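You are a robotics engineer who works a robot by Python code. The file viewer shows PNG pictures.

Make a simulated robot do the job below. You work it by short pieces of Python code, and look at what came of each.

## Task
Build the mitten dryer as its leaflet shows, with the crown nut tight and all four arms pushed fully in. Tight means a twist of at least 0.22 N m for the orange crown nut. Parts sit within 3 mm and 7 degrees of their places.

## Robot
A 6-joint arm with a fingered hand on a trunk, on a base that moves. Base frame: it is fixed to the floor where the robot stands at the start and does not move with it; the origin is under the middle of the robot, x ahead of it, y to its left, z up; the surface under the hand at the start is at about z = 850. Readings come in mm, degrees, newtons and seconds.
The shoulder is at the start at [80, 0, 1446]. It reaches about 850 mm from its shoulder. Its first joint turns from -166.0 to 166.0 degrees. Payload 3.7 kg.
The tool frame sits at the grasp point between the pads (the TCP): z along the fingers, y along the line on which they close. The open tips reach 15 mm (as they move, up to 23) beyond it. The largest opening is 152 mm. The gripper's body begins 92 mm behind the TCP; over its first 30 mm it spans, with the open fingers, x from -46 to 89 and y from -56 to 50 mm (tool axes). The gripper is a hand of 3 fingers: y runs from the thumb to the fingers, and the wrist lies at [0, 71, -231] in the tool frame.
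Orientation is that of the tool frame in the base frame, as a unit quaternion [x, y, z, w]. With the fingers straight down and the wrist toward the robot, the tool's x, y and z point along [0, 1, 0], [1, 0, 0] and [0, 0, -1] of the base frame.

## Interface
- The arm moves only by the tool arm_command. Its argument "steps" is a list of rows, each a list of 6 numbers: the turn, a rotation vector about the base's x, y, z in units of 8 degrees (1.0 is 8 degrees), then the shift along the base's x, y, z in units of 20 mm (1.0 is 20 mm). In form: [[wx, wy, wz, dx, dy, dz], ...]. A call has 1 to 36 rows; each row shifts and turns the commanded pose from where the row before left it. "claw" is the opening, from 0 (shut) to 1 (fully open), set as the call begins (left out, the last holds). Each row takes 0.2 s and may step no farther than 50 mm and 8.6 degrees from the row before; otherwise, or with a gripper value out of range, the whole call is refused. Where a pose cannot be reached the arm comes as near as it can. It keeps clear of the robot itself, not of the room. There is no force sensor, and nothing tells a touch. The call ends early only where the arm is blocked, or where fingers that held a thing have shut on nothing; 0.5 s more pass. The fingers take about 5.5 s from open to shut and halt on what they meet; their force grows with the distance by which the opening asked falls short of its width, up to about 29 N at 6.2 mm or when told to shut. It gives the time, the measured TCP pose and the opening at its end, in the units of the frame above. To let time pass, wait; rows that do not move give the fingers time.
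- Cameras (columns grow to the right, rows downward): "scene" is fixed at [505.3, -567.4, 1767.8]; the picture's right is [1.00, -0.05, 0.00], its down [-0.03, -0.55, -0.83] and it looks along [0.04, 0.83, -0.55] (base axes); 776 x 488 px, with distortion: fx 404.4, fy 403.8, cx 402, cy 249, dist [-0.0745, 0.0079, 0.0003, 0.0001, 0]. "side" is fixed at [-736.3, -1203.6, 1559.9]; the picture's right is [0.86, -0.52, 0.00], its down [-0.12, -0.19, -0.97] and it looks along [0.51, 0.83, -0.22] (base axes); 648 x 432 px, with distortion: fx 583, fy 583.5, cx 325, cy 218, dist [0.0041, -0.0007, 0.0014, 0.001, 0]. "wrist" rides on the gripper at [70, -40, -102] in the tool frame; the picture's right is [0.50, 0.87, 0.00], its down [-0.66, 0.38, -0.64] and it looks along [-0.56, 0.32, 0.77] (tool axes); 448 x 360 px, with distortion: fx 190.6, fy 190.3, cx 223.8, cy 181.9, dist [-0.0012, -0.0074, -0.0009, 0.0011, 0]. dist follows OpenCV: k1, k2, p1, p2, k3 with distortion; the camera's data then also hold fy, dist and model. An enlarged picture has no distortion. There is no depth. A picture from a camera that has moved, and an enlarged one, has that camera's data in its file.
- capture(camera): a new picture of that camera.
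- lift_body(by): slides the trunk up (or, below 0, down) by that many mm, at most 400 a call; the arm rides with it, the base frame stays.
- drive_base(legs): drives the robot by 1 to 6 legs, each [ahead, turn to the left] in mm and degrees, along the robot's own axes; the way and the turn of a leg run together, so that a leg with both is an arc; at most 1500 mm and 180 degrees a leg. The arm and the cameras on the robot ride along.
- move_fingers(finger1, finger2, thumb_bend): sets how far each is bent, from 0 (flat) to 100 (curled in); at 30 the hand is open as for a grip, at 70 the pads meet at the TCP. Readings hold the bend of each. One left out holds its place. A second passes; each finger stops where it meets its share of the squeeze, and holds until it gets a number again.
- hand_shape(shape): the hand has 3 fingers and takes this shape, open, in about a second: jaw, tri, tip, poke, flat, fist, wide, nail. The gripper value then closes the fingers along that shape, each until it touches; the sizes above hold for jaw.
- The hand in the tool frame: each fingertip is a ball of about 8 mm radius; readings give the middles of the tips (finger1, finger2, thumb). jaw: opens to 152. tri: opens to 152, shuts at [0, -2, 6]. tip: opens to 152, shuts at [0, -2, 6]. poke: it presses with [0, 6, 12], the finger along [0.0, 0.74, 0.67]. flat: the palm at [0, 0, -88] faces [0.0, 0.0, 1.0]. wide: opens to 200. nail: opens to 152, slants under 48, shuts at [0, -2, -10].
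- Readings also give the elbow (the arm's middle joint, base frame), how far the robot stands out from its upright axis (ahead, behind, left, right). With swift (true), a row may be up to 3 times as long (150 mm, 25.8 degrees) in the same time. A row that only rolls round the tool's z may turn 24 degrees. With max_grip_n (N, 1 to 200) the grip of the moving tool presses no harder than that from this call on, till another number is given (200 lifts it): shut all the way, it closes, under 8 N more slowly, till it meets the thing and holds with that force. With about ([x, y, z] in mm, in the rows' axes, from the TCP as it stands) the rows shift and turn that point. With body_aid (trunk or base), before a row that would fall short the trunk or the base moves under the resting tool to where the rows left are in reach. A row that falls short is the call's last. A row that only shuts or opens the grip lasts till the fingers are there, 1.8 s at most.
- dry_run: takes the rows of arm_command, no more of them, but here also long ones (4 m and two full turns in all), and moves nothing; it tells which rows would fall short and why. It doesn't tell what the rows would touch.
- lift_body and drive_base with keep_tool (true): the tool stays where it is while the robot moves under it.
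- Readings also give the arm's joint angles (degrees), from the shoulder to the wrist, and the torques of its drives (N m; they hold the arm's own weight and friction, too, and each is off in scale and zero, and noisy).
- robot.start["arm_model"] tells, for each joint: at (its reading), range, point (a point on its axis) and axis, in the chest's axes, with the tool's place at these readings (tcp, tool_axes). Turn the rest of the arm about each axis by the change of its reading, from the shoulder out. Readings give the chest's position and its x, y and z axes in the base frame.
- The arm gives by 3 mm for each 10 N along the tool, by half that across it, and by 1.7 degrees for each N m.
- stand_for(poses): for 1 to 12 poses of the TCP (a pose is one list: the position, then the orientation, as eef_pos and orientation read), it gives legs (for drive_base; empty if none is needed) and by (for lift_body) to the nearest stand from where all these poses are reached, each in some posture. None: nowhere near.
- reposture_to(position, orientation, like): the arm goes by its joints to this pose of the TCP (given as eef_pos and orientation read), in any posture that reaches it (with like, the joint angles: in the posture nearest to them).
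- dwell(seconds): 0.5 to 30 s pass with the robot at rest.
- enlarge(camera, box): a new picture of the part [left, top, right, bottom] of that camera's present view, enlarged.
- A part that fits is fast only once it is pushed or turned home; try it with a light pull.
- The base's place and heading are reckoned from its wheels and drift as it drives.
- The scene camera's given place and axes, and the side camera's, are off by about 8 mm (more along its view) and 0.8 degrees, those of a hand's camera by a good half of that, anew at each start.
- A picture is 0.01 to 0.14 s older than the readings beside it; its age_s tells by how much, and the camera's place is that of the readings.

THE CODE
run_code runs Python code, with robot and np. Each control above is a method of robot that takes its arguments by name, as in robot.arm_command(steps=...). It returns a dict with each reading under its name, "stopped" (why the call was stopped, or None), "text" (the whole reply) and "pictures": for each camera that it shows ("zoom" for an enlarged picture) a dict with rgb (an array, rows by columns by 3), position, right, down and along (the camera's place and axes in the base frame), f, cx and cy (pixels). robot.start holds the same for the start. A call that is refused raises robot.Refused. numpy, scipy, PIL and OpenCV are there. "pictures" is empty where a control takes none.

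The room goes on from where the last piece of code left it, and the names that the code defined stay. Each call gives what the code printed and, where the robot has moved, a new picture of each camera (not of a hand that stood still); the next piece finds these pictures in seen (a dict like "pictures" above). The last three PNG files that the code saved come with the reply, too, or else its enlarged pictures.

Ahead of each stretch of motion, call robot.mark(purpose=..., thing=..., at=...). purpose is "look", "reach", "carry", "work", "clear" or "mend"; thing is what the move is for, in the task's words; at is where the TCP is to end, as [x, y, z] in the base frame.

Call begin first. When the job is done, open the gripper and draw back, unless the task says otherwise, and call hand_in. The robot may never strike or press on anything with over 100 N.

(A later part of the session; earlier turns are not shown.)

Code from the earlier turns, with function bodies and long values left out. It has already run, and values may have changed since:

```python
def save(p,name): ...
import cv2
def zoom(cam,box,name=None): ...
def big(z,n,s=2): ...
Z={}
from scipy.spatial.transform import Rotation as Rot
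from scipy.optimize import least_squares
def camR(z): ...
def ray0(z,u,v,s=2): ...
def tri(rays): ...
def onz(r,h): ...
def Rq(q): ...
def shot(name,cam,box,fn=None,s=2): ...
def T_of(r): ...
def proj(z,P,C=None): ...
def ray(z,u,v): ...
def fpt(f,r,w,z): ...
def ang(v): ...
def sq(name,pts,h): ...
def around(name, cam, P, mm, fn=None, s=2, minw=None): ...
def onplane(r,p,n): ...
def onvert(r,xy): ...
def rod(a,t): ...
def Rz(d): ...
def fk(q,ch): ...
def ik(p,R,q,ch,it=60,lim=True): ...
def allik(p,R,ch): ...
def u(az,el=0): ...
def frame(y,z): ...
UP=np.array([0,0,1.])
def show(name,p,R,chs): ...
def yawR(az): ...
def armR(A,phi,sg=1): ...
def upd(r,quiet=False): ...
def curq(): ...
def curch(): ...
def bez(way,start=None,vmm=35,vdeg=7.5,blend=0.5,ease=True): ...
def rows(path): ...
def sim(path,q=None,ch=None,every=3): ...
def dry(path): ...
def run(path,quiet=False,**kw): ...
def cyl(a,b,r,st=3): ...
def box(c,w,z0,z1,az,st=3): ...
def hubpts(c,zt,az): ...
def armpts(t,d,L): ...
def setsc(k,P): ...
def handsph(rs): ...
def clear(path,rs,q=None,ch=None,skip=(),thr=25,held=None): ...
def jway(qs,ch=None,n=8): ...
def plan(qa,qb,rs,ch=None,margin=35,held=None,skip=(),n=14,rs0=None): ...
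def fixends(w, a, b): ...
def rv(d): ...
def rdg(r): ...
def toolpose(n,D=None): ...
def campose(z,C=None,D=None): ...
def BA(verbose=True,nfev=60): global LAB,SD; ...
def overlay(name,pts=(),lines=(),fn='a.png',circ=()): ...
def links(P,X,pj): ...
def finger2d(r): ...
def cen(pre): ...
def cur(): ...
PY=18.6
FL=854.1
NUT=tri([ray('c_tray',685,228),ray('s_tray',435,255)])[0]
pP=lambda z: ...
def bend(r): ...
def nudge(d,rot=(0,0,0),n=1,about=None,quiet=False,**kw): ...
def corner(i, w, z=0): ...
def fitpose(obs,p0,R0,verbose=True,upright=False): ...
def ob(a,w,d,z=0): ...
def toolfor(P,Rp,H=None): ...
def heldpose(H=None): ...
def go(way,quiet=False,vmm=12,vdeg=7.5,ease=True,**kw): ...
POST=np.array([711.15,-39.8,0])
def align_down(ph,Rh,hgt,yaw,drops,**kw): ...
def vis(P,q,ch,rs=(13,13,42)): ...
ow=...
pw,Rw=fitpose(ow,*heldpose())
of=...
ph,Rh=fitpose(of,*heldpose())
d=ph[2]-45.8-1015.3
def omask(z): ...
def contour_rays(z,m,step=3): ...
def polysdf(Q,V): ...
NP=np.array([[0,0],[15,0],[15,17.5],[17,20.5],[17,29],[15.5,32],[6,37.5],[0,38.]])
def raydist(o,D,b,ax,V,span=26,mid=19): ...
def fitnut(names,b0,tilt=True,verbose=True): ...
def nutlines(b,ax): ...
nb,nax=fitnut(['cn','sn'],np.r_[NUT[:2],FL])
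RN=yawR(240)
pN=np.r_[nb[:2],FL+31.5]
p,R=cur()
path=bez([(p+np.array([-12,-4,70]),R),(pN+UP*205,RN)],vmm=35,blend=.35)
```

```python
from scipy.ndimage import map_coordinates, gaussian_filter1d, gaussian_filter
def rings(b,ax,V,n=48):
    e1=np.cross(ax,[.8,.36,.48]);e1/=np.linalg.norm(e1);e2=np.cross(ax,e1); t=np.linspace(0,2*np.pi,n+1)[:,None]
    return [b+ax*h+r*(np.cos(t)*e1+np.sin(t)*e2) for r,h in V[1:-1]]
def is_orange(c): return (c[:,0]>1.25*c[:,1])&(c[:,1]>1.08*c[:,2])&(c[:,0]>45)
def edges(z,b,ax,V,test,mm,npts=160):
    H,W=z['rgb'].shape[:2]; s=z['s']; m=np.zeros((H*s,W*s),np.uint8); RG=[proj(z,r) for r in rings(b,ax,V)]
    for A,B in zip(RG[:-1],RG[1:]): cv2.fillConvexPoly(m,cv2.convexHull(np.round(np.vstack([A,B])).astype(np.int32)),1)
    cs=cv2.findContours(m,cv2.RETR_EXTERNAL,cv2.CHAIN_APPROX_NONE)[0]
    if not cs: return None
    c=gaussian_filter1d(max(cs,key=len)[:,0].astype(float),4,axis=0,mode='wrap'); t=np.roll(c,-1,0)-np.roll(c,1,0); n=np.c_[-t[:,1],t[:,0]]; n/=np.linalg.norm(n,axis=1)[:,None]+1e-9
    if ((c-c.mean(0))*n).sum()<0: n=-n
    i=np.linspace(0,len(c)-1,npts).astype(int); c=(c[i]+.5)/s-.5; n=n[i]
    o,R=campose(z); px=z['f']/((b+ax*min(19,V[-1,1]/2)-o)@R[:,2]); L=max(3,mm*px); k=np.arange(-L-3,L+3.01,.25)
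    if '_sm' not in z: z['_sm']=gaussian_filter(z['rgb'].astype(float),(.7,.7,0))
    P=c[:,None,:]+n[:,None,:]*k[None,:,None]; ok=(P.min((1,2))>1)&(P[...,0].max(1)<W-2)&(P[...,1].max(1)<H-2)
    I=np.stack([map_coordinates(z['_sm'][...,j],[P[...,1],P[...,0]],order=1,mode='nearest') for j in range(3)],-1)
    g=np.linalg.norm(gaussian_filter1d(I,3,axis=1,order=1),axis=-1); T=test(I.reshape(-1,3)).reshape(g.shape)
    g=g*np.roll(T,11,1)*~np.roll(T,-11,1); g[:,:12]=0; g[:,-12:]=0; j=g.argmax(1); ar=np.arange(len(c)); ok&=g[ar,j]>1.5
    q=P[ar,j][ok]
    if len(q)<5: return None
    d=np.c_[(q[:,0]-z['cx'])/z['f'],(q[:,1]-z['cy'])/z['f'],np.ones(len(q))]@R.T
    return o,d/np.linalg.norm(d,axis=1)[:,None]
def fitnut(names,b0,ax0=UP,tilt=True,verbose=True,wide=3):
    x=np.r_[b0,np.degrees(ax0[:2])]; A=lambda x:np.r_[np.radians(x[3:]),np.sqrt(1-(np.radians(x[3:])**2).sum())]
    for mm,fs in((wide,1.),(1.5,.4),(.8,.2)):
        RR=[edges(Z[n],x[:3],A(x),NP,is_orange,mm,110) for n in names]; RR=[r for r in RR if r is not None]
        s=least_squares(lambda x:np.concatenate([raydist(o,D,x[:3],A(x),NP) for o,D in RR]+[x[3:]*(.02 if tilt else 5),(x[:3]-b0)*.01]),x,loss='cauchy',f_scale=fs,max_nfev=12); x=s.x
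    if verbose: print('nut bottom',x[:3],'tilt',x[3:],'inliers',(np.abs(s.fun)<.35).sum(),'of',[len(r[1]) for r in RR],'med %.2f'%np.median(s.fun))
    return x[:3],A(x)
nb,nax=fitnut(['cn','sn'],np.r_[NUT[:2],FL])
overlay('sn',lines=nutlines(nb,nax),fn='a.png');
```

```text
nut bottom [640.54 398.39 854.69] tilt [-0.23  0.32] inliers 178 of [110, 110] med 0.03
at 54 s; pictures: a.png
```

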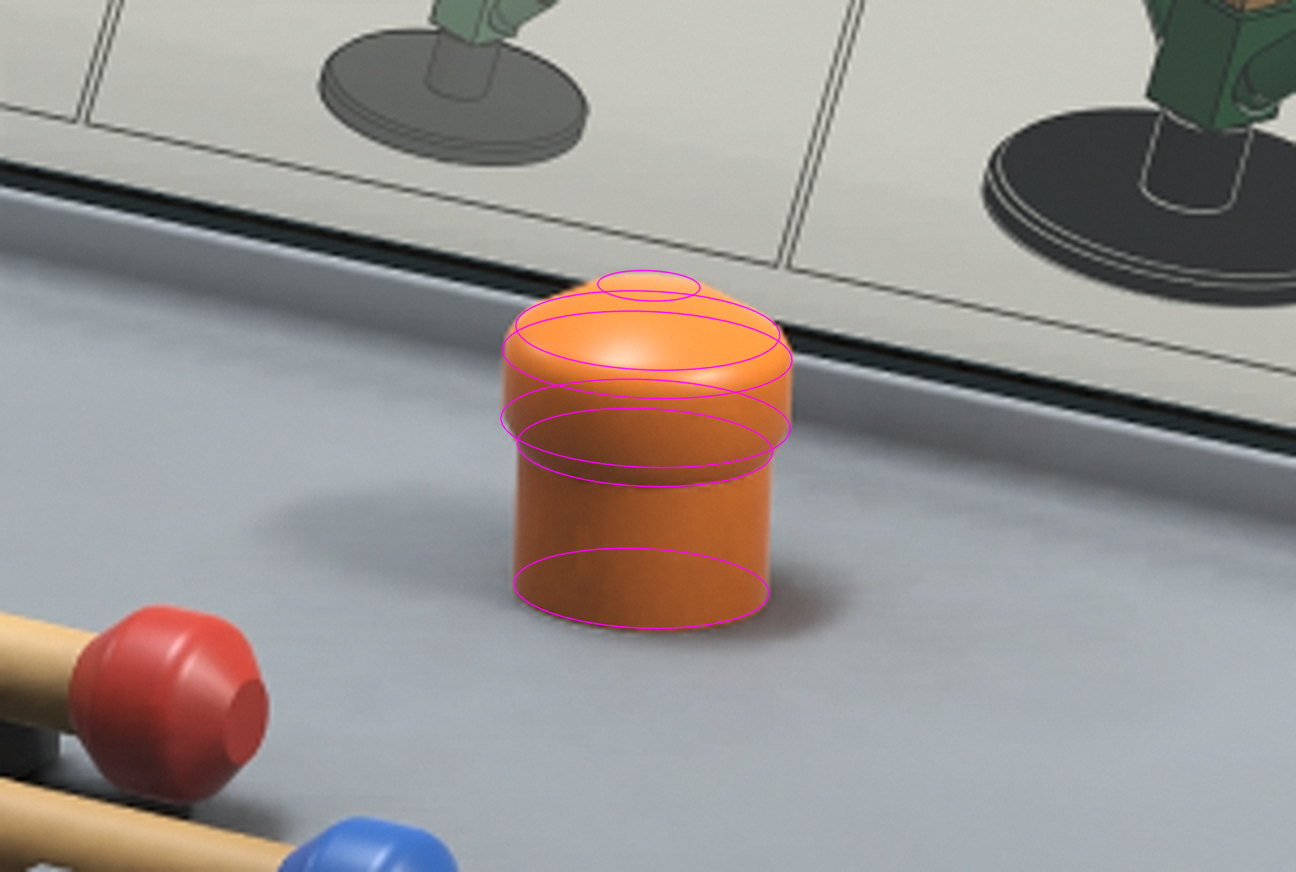

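```python
RR=[edges(Z[n],nb,nax,NP,is_orange,1.2,200) for n in('cn','sn')]
def mk(x): return np.array([[0,0],[15,0],[15,18],[17,x[3]],[17,x[4]],[x[5],x[6]],[x[7],x[8]],[0,x[8]+.01]])
x0=np.r_[nb,20.5,29,15.5,32,6,37.5]
s=least_squares(lambda x:np.concatenate([raydist(o,D,x[:3],UP,mk(x)) for o,D in RR]+[(x-x0)*.05]),x0,loss='cauchy',f_scale=.3); NP=mk(s.x); nb=s.x[:3]; print(s.x,np.std(s.fun))
pN=np.r_[nb[:2],FL+32.5]
robot.mark(purpose='clear',thing='upper green hub',at=(p+UP*60).round(1).tolist())
r=upd(robot.move_fingers(finger1=bend(35),finger2=bend(35),thumb_bend=bend(51)))
robot.mark(purpose='reach',thing='orange crown nut',at=pN.round(1).tolist())
p,R=cur(); r=run(bez([(p+np.array([-12,-4,70]),R),(pN+UP*195,RN)],vmm=35,blend=.35))
around('c12','scene',POST+UP*1040,150,'a.png'); around('s12','side',POST+UP*1000,260,'b.png')
if not r['stopped']: r=upd(robot.lift_body(by=-135))
around('wn','wrist',nb+UP*20,110,'c.png',3); nw,_=fitnut(['wn'],nb,tilt=False)
```

```text
[640.44 398.41 854.09  22.71  29.91  15.59  32.74   7.28  37.44] 0.11651043480857198
#27 {'stopped': None, 'time_s': 55.7, 'eef_pos': [712.0, -54.8, 1051.2], 'orientation': [0.924, 0.122, 0.362, -0.017], 'width': 57.5, 'bend': [58.0, 58.0, 47.0], 'fingertips': [[26.5, 14.8, 8.2], [-26.7, 15.0, 7.8], [-0.6, -53.1, 7.3]], 'joint angles': [19.2, 32.4, 0.0, 84.9, 53.8, -100.9, 58.8], 'joint torques': [1.86, 11.41, 1.4, 4.21, 0.84, 0.48, 0.18], 'chest position': [62.3, 0.3, 1406.8]}
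#28 {'stopped': None, 'time_s': 59.6, 'eef_pos': [640.1, 397.5, 1079.4], 'orientation': [0.967, -0.254, 0.001, 0.003], 'width': 61.4, 'bend': [56.0, 56.0, 47.0], 'fingertips': [[30.4, 17.9, 6.4], [-30.2, 16.7, 6.2], [-0.6, -53.1, 7.3]], 'joint angles': [-36.0, 60.0, 0.0, 47.3, 16.2, -70.8, 155.0], 'joint torques': [2.2, 15.8, 1.81, 4.81, 0.33, 0.6, 0.21], 'chest position': [62.1, 0.5, 1406.7]}
  off by [ 0.13 -1.27 -2.17] [-0.33 -0.09  0.6 ]
#29 {'stopped': None, 'time_s': 61.7, 'eef_pos': [640.0, 397.0, 944.6], 'orientation': [0.967, -0.254, 0.002, 0.002], 'width': 61.4, 'bend': [56.0, 56.0, 47.0], 'fingertips': [[30.4, 17.9, 6.4], [-30.2, 16.7, 6.2], [-0.6, -53.1, 7.3]], 'joint angles': [-35.9, 59.9, 0.0, 47.6, 16.3, -70.9, 155.0], 'joint torques': [1.24, 15.62, 1.93, 3.92, 0.25, 0.73, 0.2], 'chest position': [61.9, -0.2, 1271.8]}
nut bottom [641.12 398.41 853.68] tilt [-0.01 -0.01] inliers 109 of [110] med -0.00
at 62 s; pictures: scene, wrist, side, a.png, b.png, c.png
```

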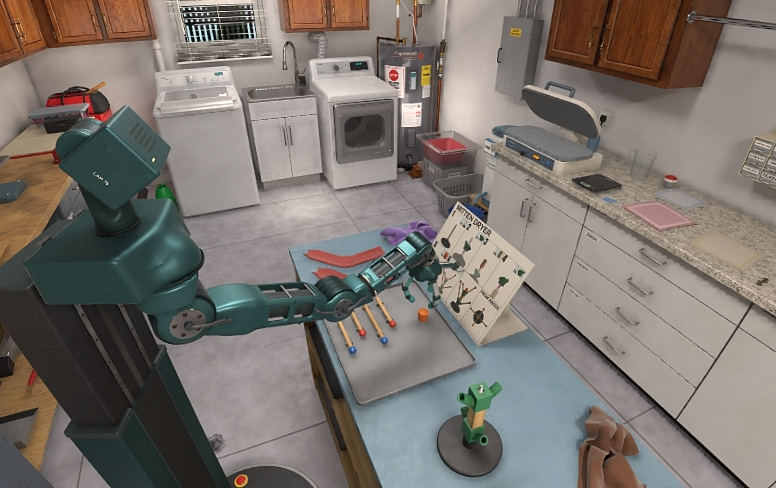

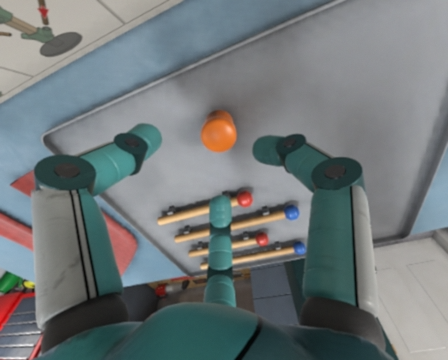

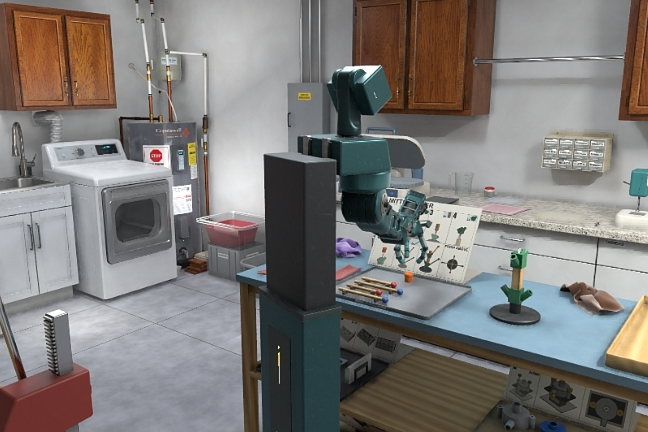

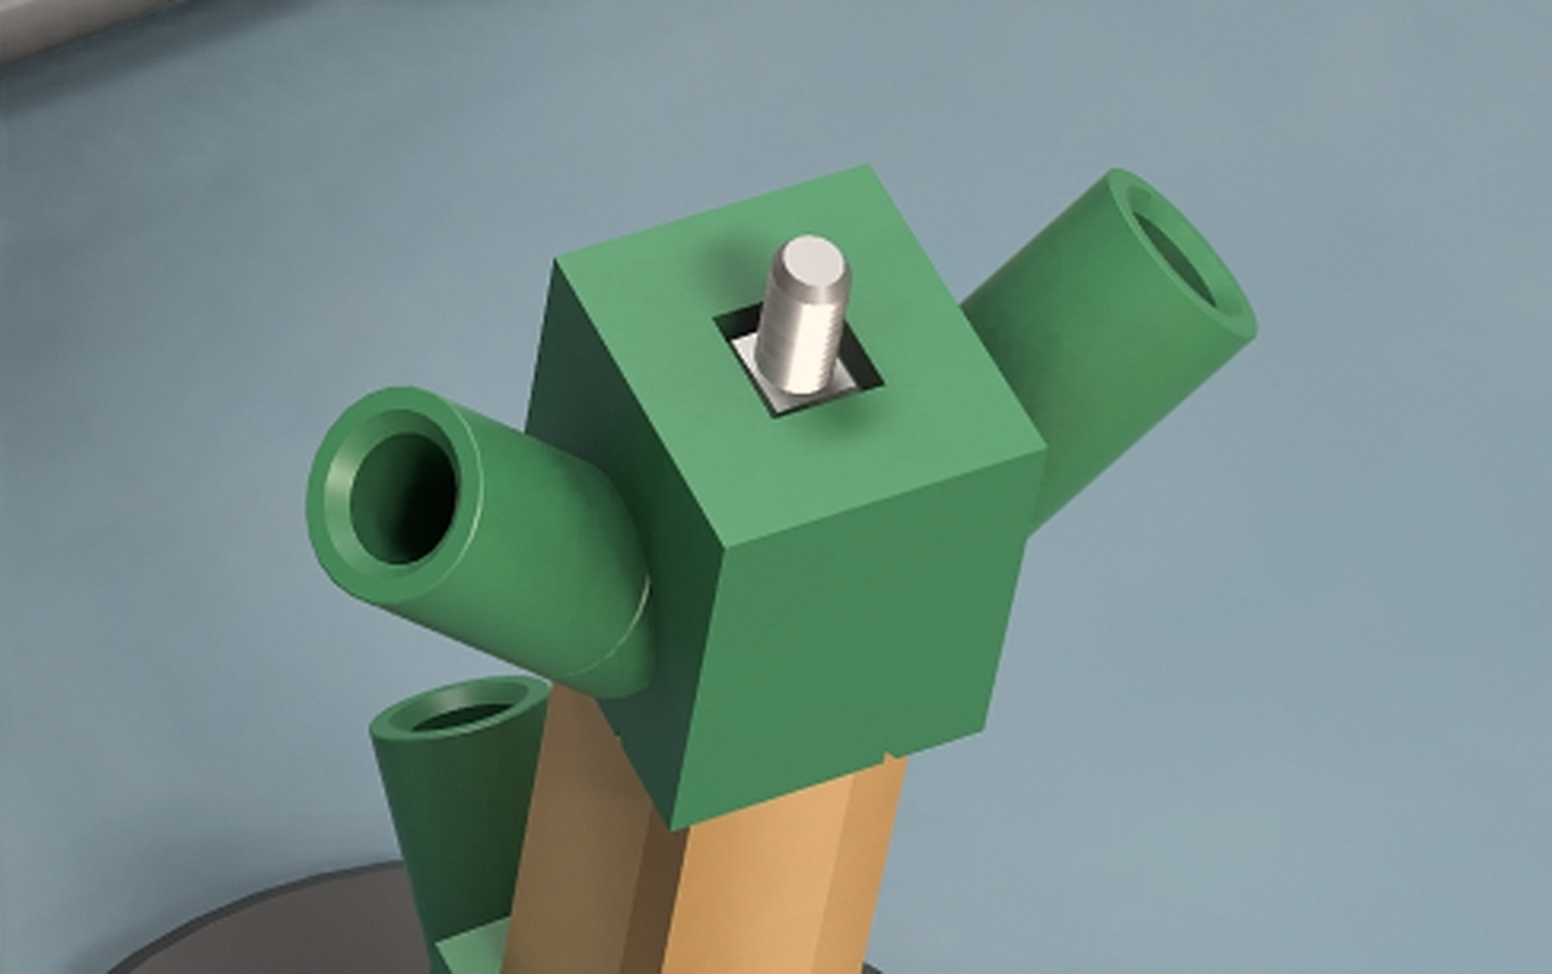

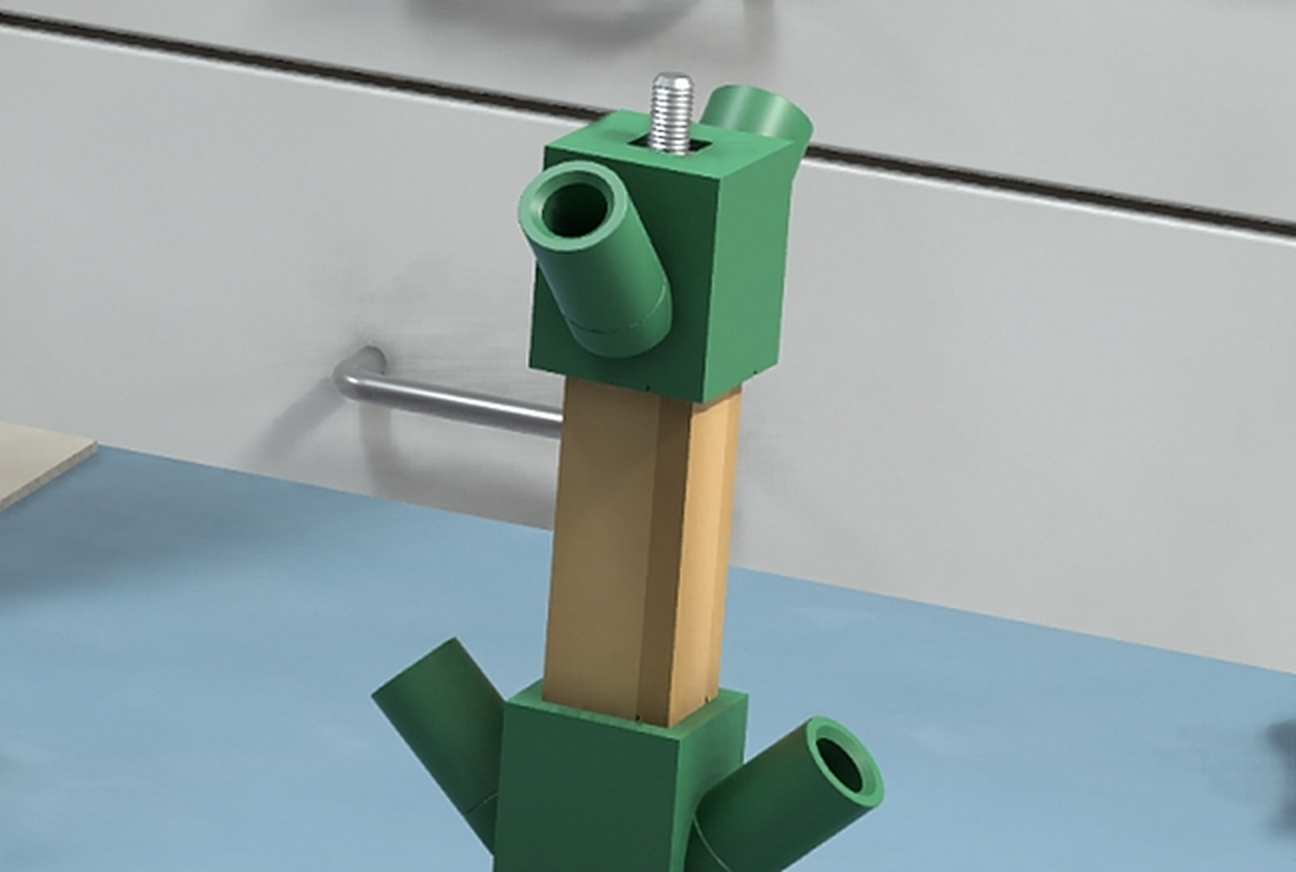

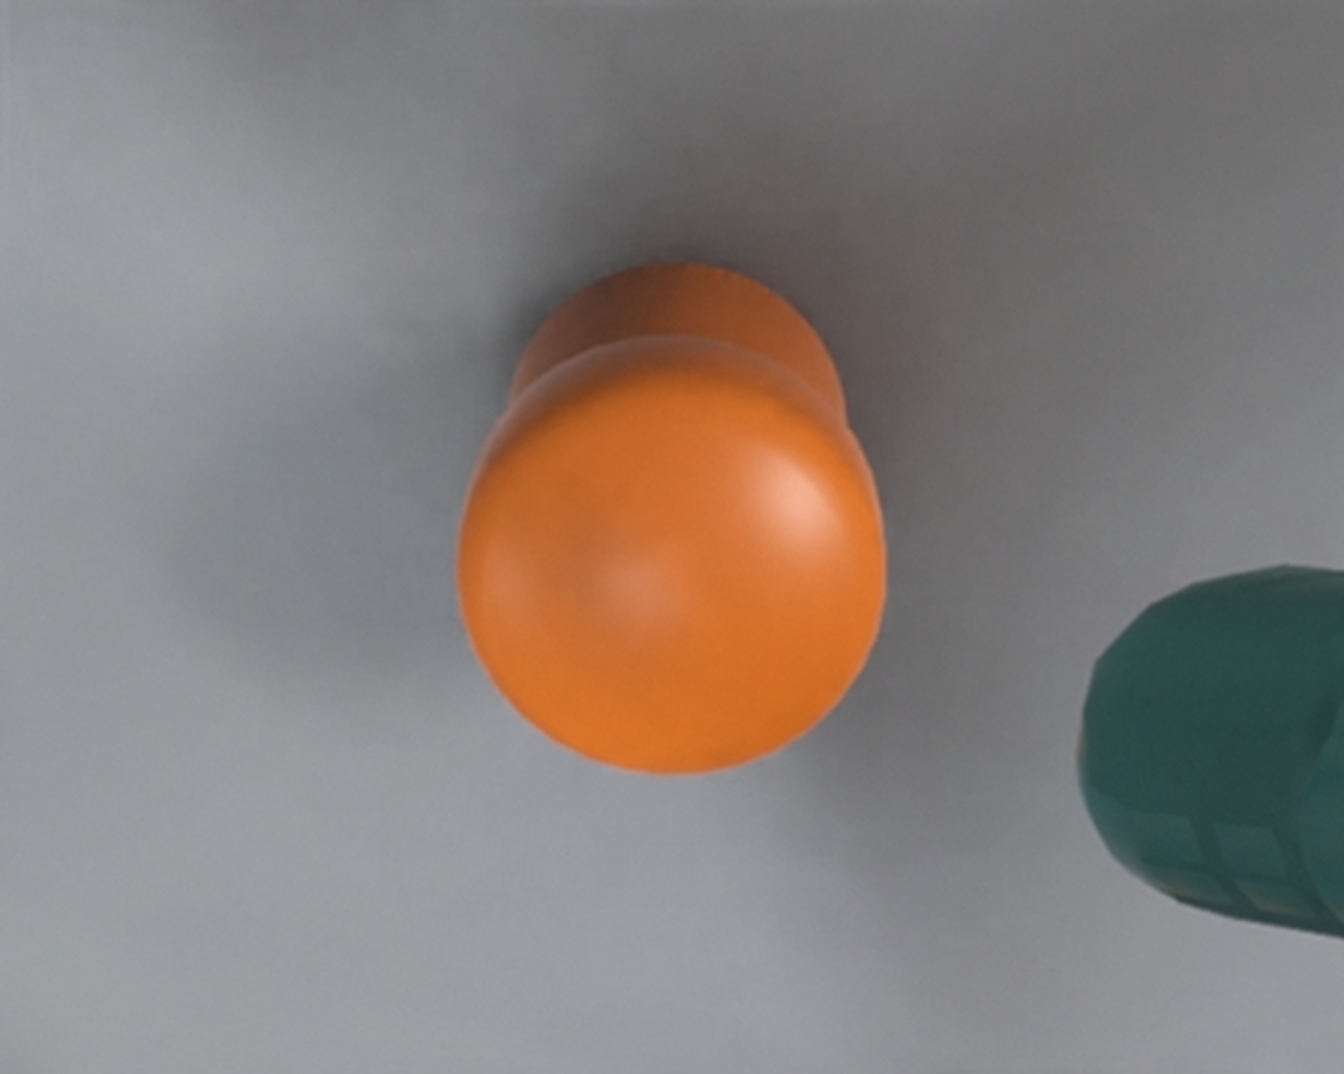

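```python
of=ob('c12',36,{1:(555,257),2:(869,162),3:(1048,447),4:(725,548)})+ob('c12',36,{4:(672,832),3:(984,729)},-45.8)+ob('s12',36,{1:(546,146),4:(721,179),2:(619,110)})+ob('s12',36,{1:(528,366),4:(702,403),3:(778,363)},-45.8)
H2=fitpose(of,POST+UP*1061,Rz(PY+180)); STUD=tri([ray('c12',810,260),ray('s12',673,77)])[0]; print('stud',STUD)
pN=np.r_[(nb[:2]+2*nw[:2])/3,FL+32.8]
r=go([(pN,RN)],vmm=10,claw=0.33)
around('wn','wrist',nb+UP*20,100,'c.png',3); nw,_=fitnut(['wn'],nb,tilt=False); p,R=cur(); print(R.T@(nw-p))
```

```text
pose [ 711.49  -39.64 1060.81] yaw -163.45 axis tilt [ 0.08 -0.11] rms 0.58 sd [0.08 0.11 0.12 0.15 0.14 0.15]
stud [ 710.94  -39.5  1074.7 ]
#30 {'stopped': None, 'time_s': 63.6, 'eef_pos': [639.4, 399.1, 886.0], 'orientation': [0.965, -0.262, 0.0, -0.002], 'width': 51.0, 'bend': [57.0, 57.0, 56.0], 'fingertips': [[28.4, 16.6, 5.5], [-29.0, 16.3, 6.4], [0.1, -32.7, 6.9]], 'joint angles': [-36.1, 58.3, 0.0, 38.4, 17.3, -60.1, 152.8], 'joint torques': [2.06, 16.69, 1.72, 4.87, 0.32, 0.62, 0.26], 'chest position': [62.1, -0.1, 1271.8]}
  off by [-0.8   0.1  -0.32] [ 0.2  -0.08 -0.37]
nut bottom [641.48 398.79 854.32] tilt [-0.01 -0.01] inliers 99 of [110] med 0.00
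[ 1.08 -0.82 32.26]
at 64 s; pictures: scene, wrist, side, c.png
```

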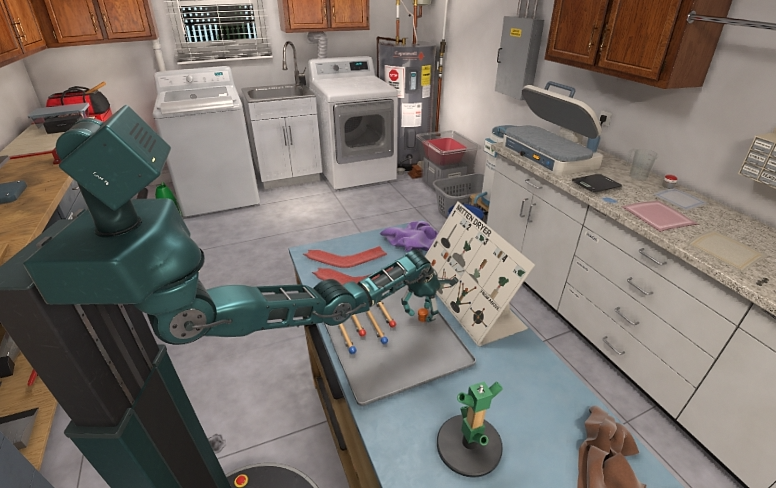

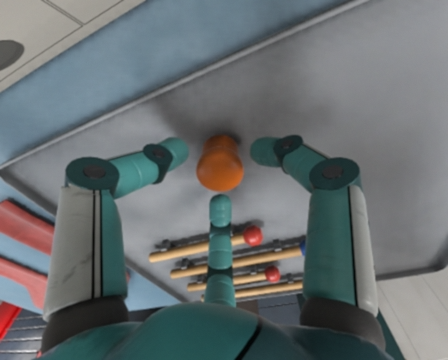

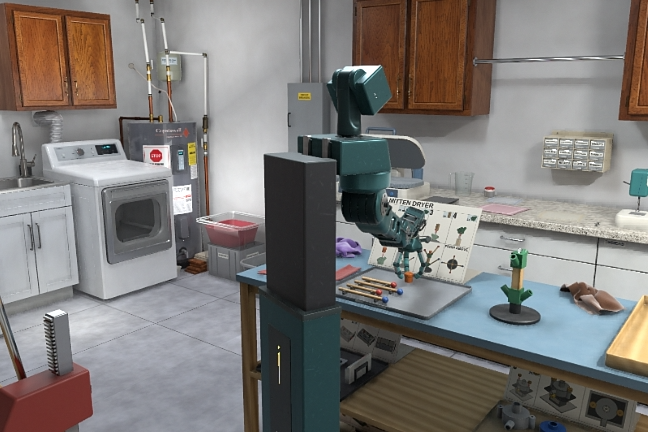

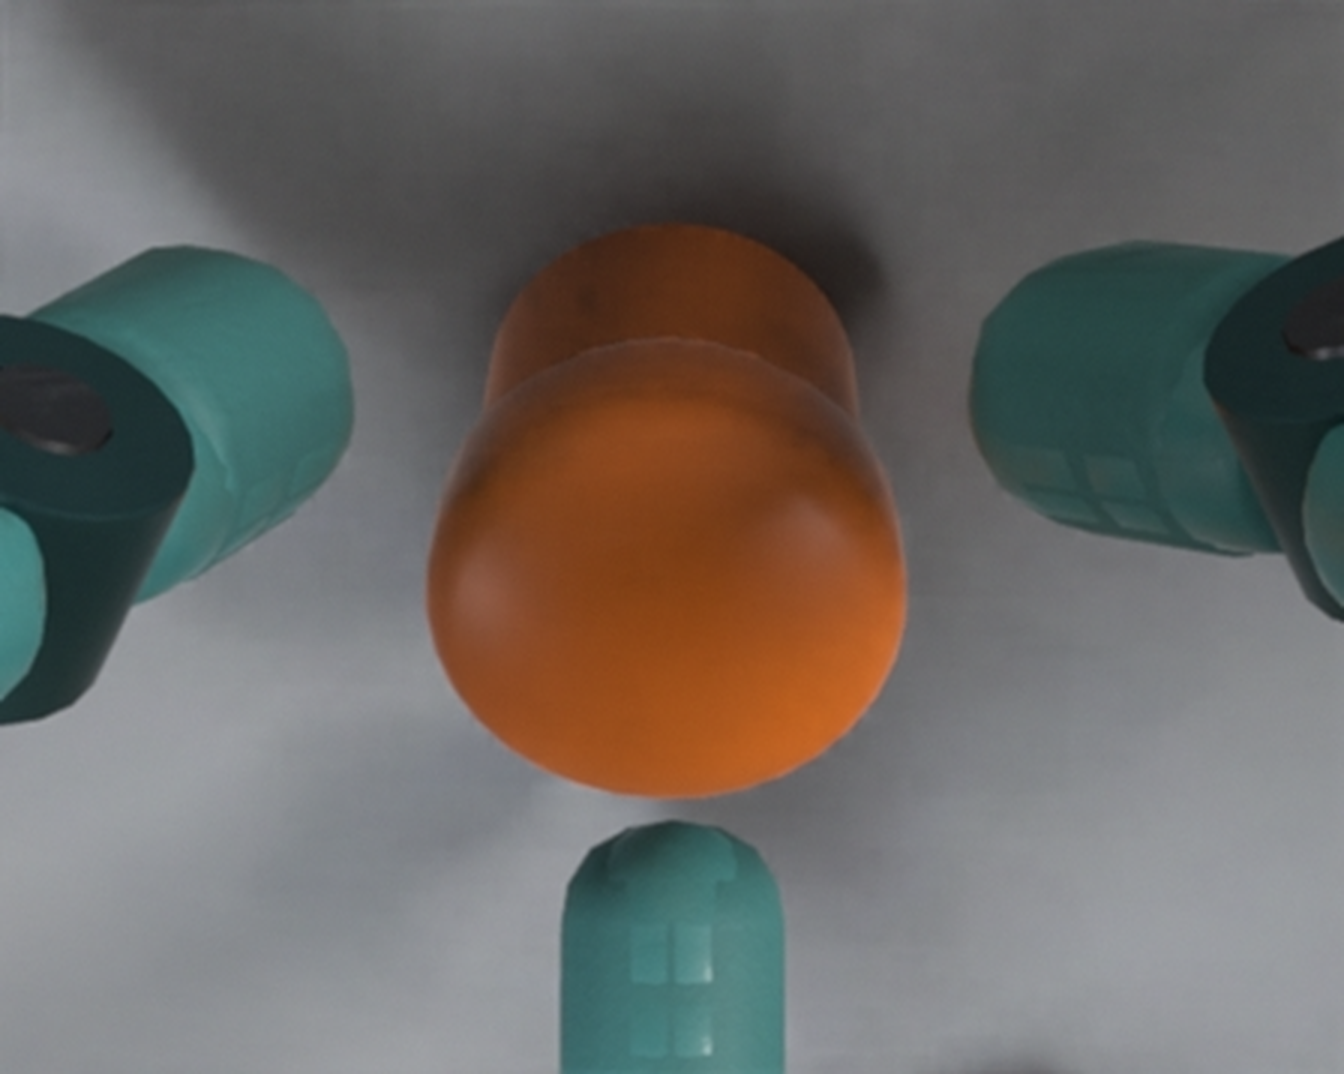

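```python
r=upd(robot.arm_command(steps=[[0]*6],claw=0,max_grip_n=15))
around('wn','wrist',nb+UP*20,100,'c.png',3); around('cn','scene',nb+UP*20,120); around('sn','side',nb+UP*20,140,'b.png')
p,R=cur()
for n in(['wn'],['cn','sn']): b,ax=fitnut(n,nb); print(R.T@(b-p),np.degrees(R.T@ax)[:2])
```

```text
#31 {'stopped': None, 'time_s': 65.3, 'eef_pos': [639.7, 399.2, 886.5], 'orientation': [0.965, -0.262, 0.001, -0.002], 'width': 29.2, 'bend': [63.0, 64.0, 62.0], 'fingertips': [[19.0, 11.8, 5.4], [-17.2, 9.8, 4.8], [-0.4, -23.0, 6.0]], 'joint angles': [-36.1, 58.2, 0.0, 38.6, 17.3, -60.2, 152.8], 'joint torques': [1.79, 15.85, 1.87, 4.62, 0.32, 0.63, 0.22], 'chest position': [62.1, -0.2, 1271.8]}
nut bottom [640.39 398.93 851.73] tilt [-6.7   0.74] inliers 83 of [92] med -0.01
[-0.04 -0.4  35.07] [-6.13  2.52]
nut bottom [639.99 398.64 854.27] tilt [0.89 1.27] inliers 152 of [84, 80] med -0.06
[-0.23  0.04 32.52] [ 0.16 -1.77]
at 65 s; pictures: scene, wrist, side, c.png, b.png
```

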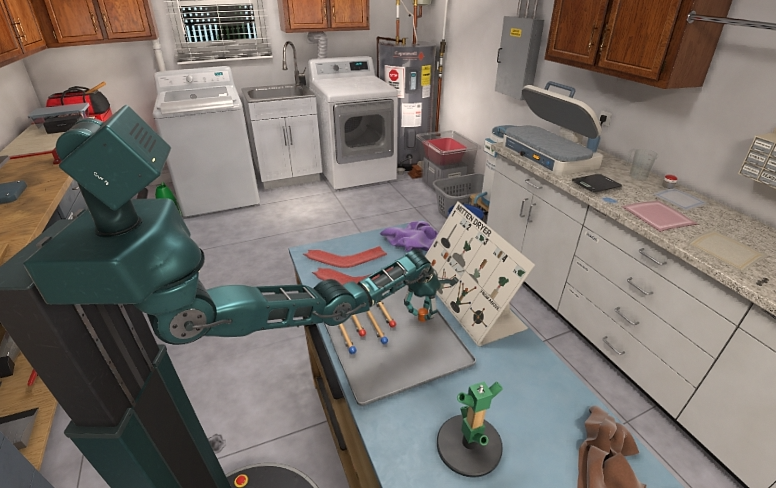

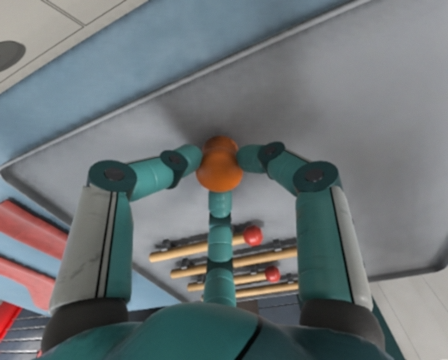

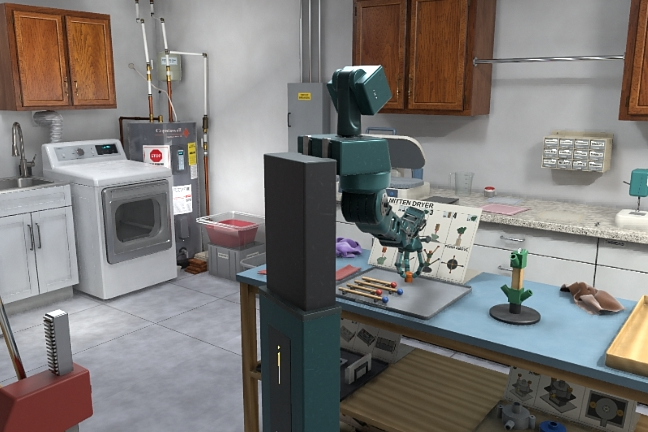

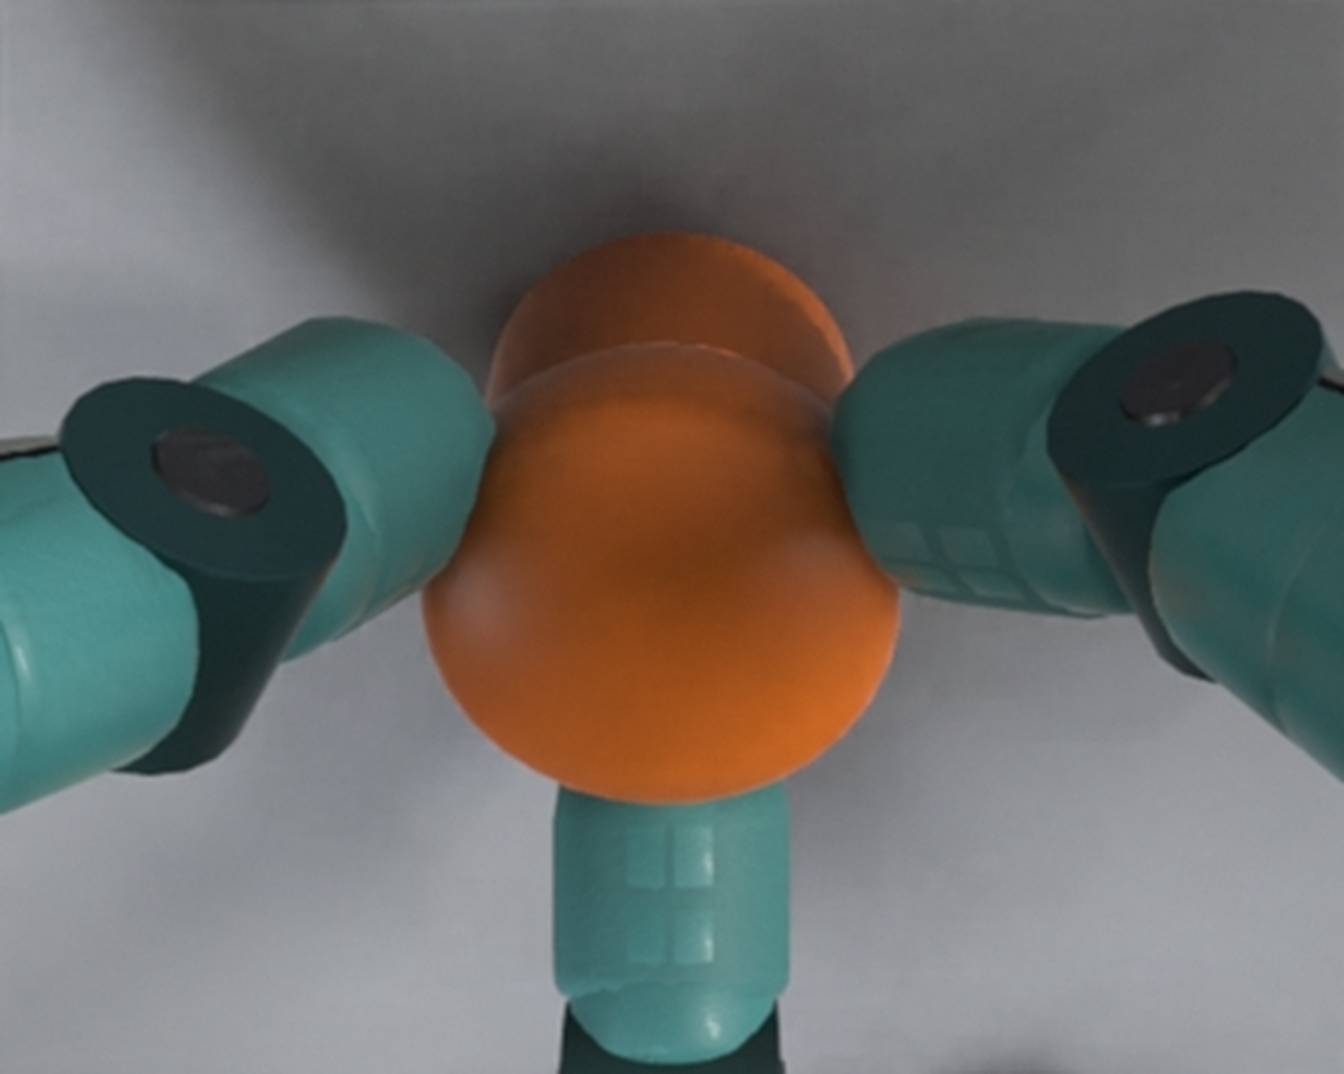

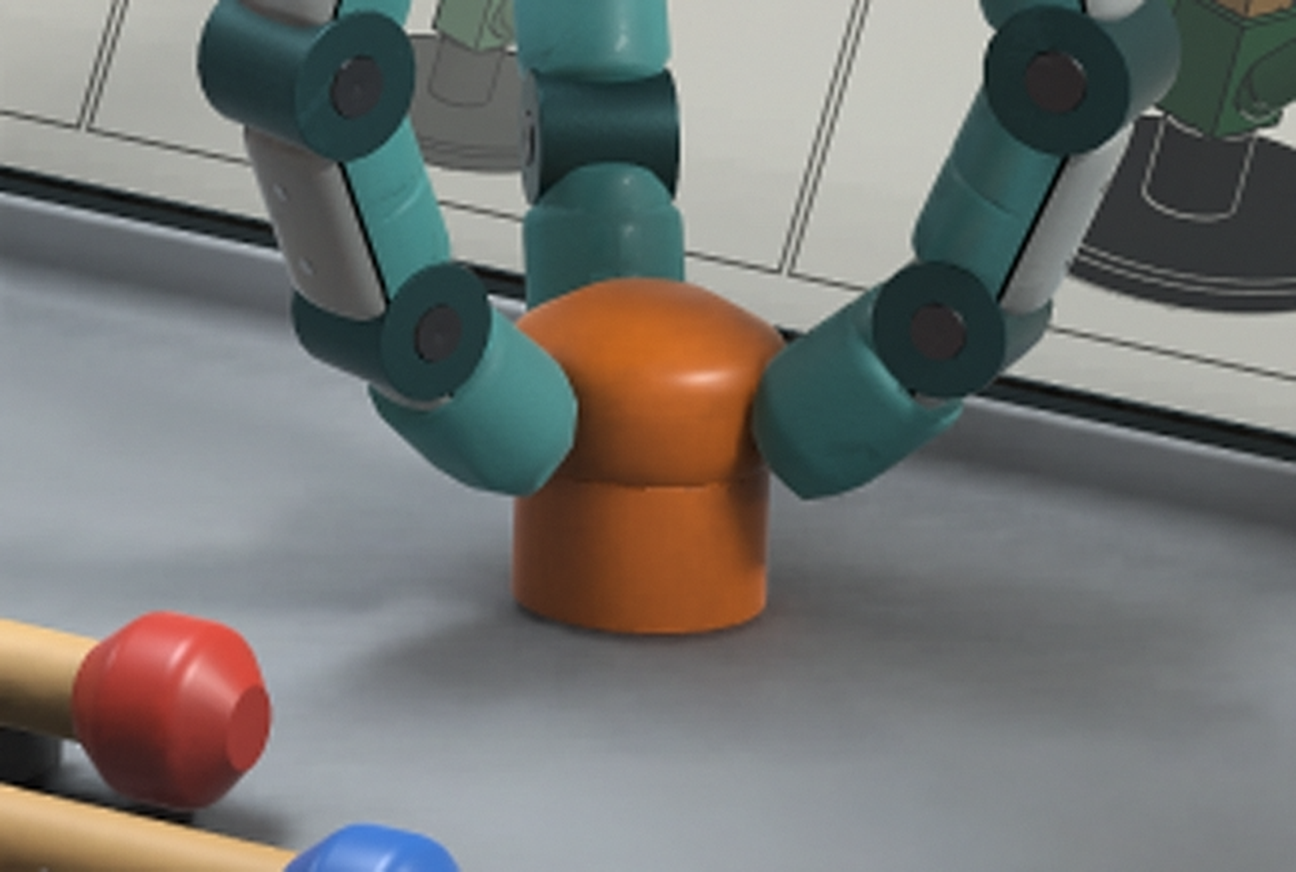

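```python
for h in(1400,1410,1420):
    print(h,[[q.round().tolist() for q in allik(POST+UP*z_,yawR(a),(62,0,h,0))] for z_,a in((1135,284),(1094,284),(1094,190))])
robot.mark(purpose='carry',thing='orange crown nut',at=[711,-39.5,1104])
r=upd(robot.lift_body(by=138)); setsc('nut',None)
p,R=cur(); b0=p+R@np.array([0,0,32.5])
around('wn','wrist',b0+UP*20,100); around('cn','scene',b0+UP*20,120); around('sn','side',b0+UP*20,140)
for n in(['wn','cn','sn'],['cn','sn']): b,ax=fitnut(n,b0); print(R.T@(b-p),np.degrees(R.T@ax)[:2])
tp=np.r_[STUD[:2],1116]; tR=yawR(284)
path=bez([(tp+np.array([-25,160,10]),yawR(266)),(tp+UP*18,tR,.3),(tp,tR)],vmm=35); sim(path); clear(path,(23,23,23),held=cyl([0,0,-5],[0,0,32.5],16)[::15],thr=45); dry(path)
```

```text
1400 [[], [[10.0, 70.0, 30.0, 39.0, -113.0, 77.0]], [[6.0, 47.0, 81.0, 10.0, -89.0, 167.0]]]
1410 [[], [[10.0, 70.0, 28.0, 39.0, -112.0, 76.0]], [[6.0, 46.0, 80.0, 10.0, -87.0, 167.0]]]
1420 [[], [[10.0, 70.0, 26.0, 38.0, -110.0, 74.0]], [[6.0, 45.0, 79.0, 10.0, -86.0, 167.0]]]
#32 {'stopped': None, 'time_s': 67.5, 'eef_pos': [639.8, 400.7, 1023.4], 'orientation': [0.965, -0.261, -0.001, -0.001], 'width': 29.2, 'bend': [63.0, 64.0, 62.0], 'fingertips': [[19.0, 11.8, 5.4], [-17.2, 9.8, 4.8], [-0.4, -23.0, 6.0]], 'joint angles': [-36.1, 58.8, 0.0, 37.3, 17.4, -59.6, 152.6], 'joint torques': [1.86, 15.86, 1.86, 4.43, 0.12, 0.56, 0.25], 'chest position': [61.6, -0.6, 1409.0]}
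nut bottom [640.29 399.6  990.53] tilt [0.59 0.97] inliers 238 of [83, 83, 80] med -0.01
[-0.18 -0.09 33.28] [-0.07 -1.24]
nut bottom [640.07 399.25 990.58] tilt [1.33 1.44] inliers 159 of [84, 81] med -0.04
[-0.2   0.32 33.22] [ 0.33 -2.02]
0 [ 640.  399. 1024.] [-36.  59.  37.  17. -60. 153.] e0.0 dq0 elb [ 392.  182. 1261.] wr [ 605.  338. 1254.]
3 [ 651.  333. 1048.] [-29.  52.  56.  23. -76. 144.] e0.0 dq7 elb [ 396.  142. 1228.] wr [ 622.  268. 1279.]
6 [ 666.  241. 1082.] [-19.  51.  67.  32. -92. 133.] e0.0 dq5 elb [ 413.   92. 1221.] wr [ 648.  172. 1312.]
9 [ 682.  147. 1111.] [  -8.   54.   68.   40. -105.  121.] e0.0 dq4 elb [ 435.   42. 1236.] wr [ 674.   76. 1342.]
12 [ 697.   50. 1129.] [   2.   60.   58.   45. -115.  105.] e0.0 dq6 elb [ 454.  -12. 1268.] wr [ 702.  -20. 1360.]
13 [ 702.   17. 1131.] [   5.   63.   52.   45. -115.   97.] e7.2 dq7 elb [ 460.  -30. 1285.] wr [ 711.  -53. 1362.]
14 [ 707.  -15. 1132.] [   8.   67.   43.   43. -115.   89.] e12.0 dq9 elb [ 466.  -48. 1307.] wr [ 721.  -85. 1363.]
15 [ 711.  -39. 1129.] [  10.   71.   33.   41. -115.   80.] e5.6 dq10 elb [ 470.  -61. 1330.] wr [ 728. -108. 1360.]
16 [ 711.  -40. 1116.] [  10.   70.   32.   40. -115.   79.] e0.0 dq2 elb [ 469.  -61. 1326.] wr [ 728. -108. 1347.]
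clear: {'post': (8.5, 'held', 16), 'hub2': (22.2, 'held', 16)}
dry: would fall short: row 13, 14 (row 13: joint 5 at its end (1 is at the shoulder); short by 23.0 mm and 3.0 degrees; another posture of the arm reaches the last pose; with body_aid the robot looks for a place from which the rows are in reach)
fingertips at the last pose, as now bent (base frame): [[732.0, -45.0, 1111.0], [696.0, -53.0, 1112.0], [705.0, -17.0, 1111.0]]
at 67 s; pictures: scene, wrist, side, 224_zoom.png, 226_zoom.png, 228_zoom.png
```

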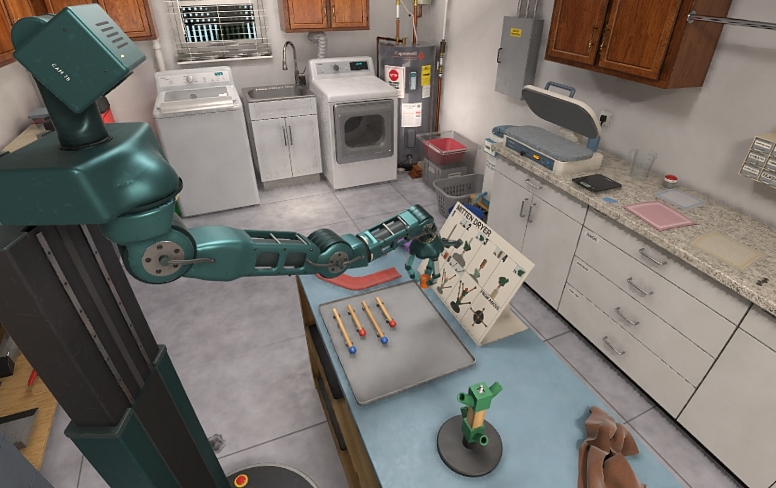

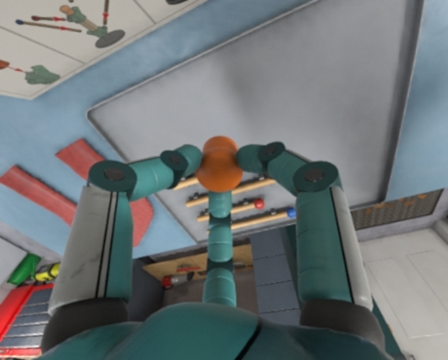

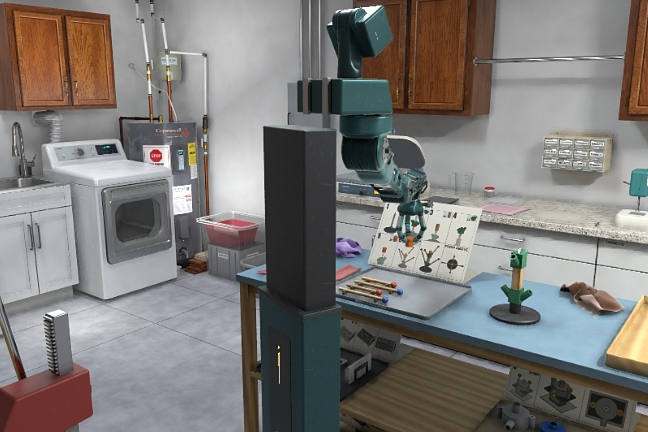

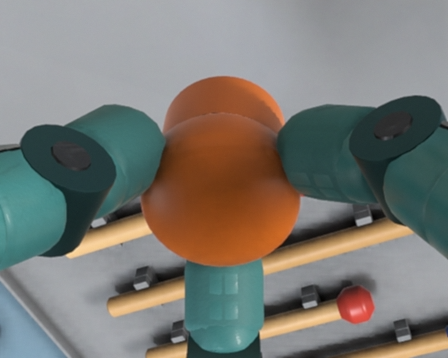

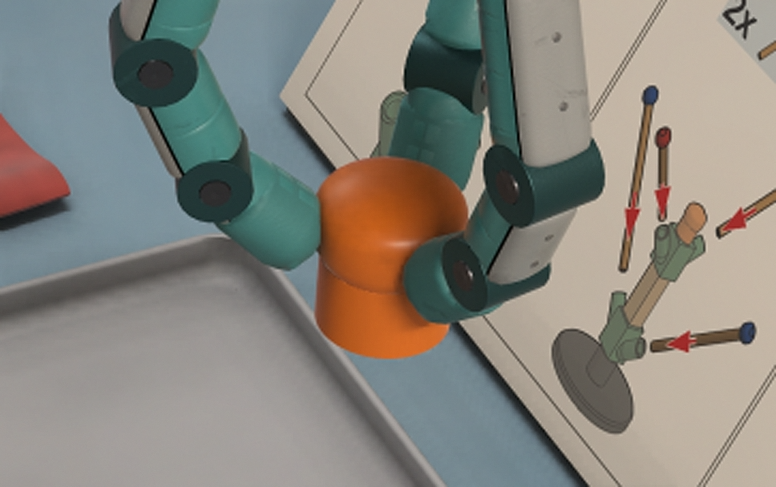

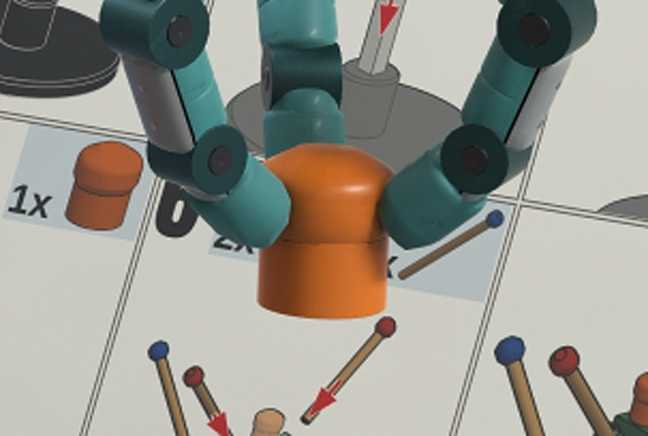

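```python
tp=np.r_[STUD[:2],1116.5]; tR=yawR(268)
path=bez([(tp+np.array([-25,160,8]),yawR(254)),(tp+UP*12,tR,.3),(tp,tR)],vmm=35); q,e=sim(path,every=0); print(q,e)
t=robot.dry_run(steps=rows(path))['text']; print(t[:200]); assert 'every row' in t
r=run(path)
def nutlook(b0=None,fn=True,tilt=True):
    p,R=cur(); b0=p+R@np.array([0,0,33]) if b0 is None else b0
    around('wn','wrist',b0+UP*15,110,'c.png' if fn else None,2); around('cn','scene',b0+UP*5,130,'a.png' if fn else None,1); around('sn','side',b0+UP*5,150,'b.png',2)
    b,ax=fitnut(['cn','sn'],b0,tilt=tilt); print('   in tool',R.T@(b-p)); return b,ax
b,ax=nutlook(); print('off',b-STUD)
```

```text
[  10.95   63.18   47.72   43.05 -111.53   97.3 ] 0.036114092756737444
every row is in reach
fingertips at the last pose, as now bent (base frame): [[729.0, -51.0, 1111.0], [692.0, -48.0, 1112.0], [712.0, -16.0, 1111.0]]
#33 {'stopped': None, 'time_s': 71.2, 'eef_pos': [710.4, -40.2, 1115.9], 'orientation': [1.0, -0.019, -0.001, 0.001], 'width': 29.3, 'bend': [63.0, 64.0, 62.0], 'fingertips': [[19.0, 11.8, 5.4], [-17.5, 10.1, 6.5], [-0.4, -21.1, 5.8]], 'joint angles': [11.0, 63.5, 0.0, 47.1, 43.0, -111.4, 97.2], 'joint torques': [1.39, 15.39, 1.77, 3.82, 0.56, 0.08, 0.33], 'chest position': [61.6, -0.5, 1409.0]}
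  off by [-0.21 -1.24 -0.42] [-0.05  0.13 -0.12]
nut bottom [ 710.5   -40.21 1082.43] tilt [1.28 1.13] inliers 172 of [83, 87] med -0.06
   in tool [-0.17 -0.55 33.65]
off [-0.44 -0.71  7.73]
at 71 s; pictures: scene, wrist, side, c.png, a.png, b.png
```

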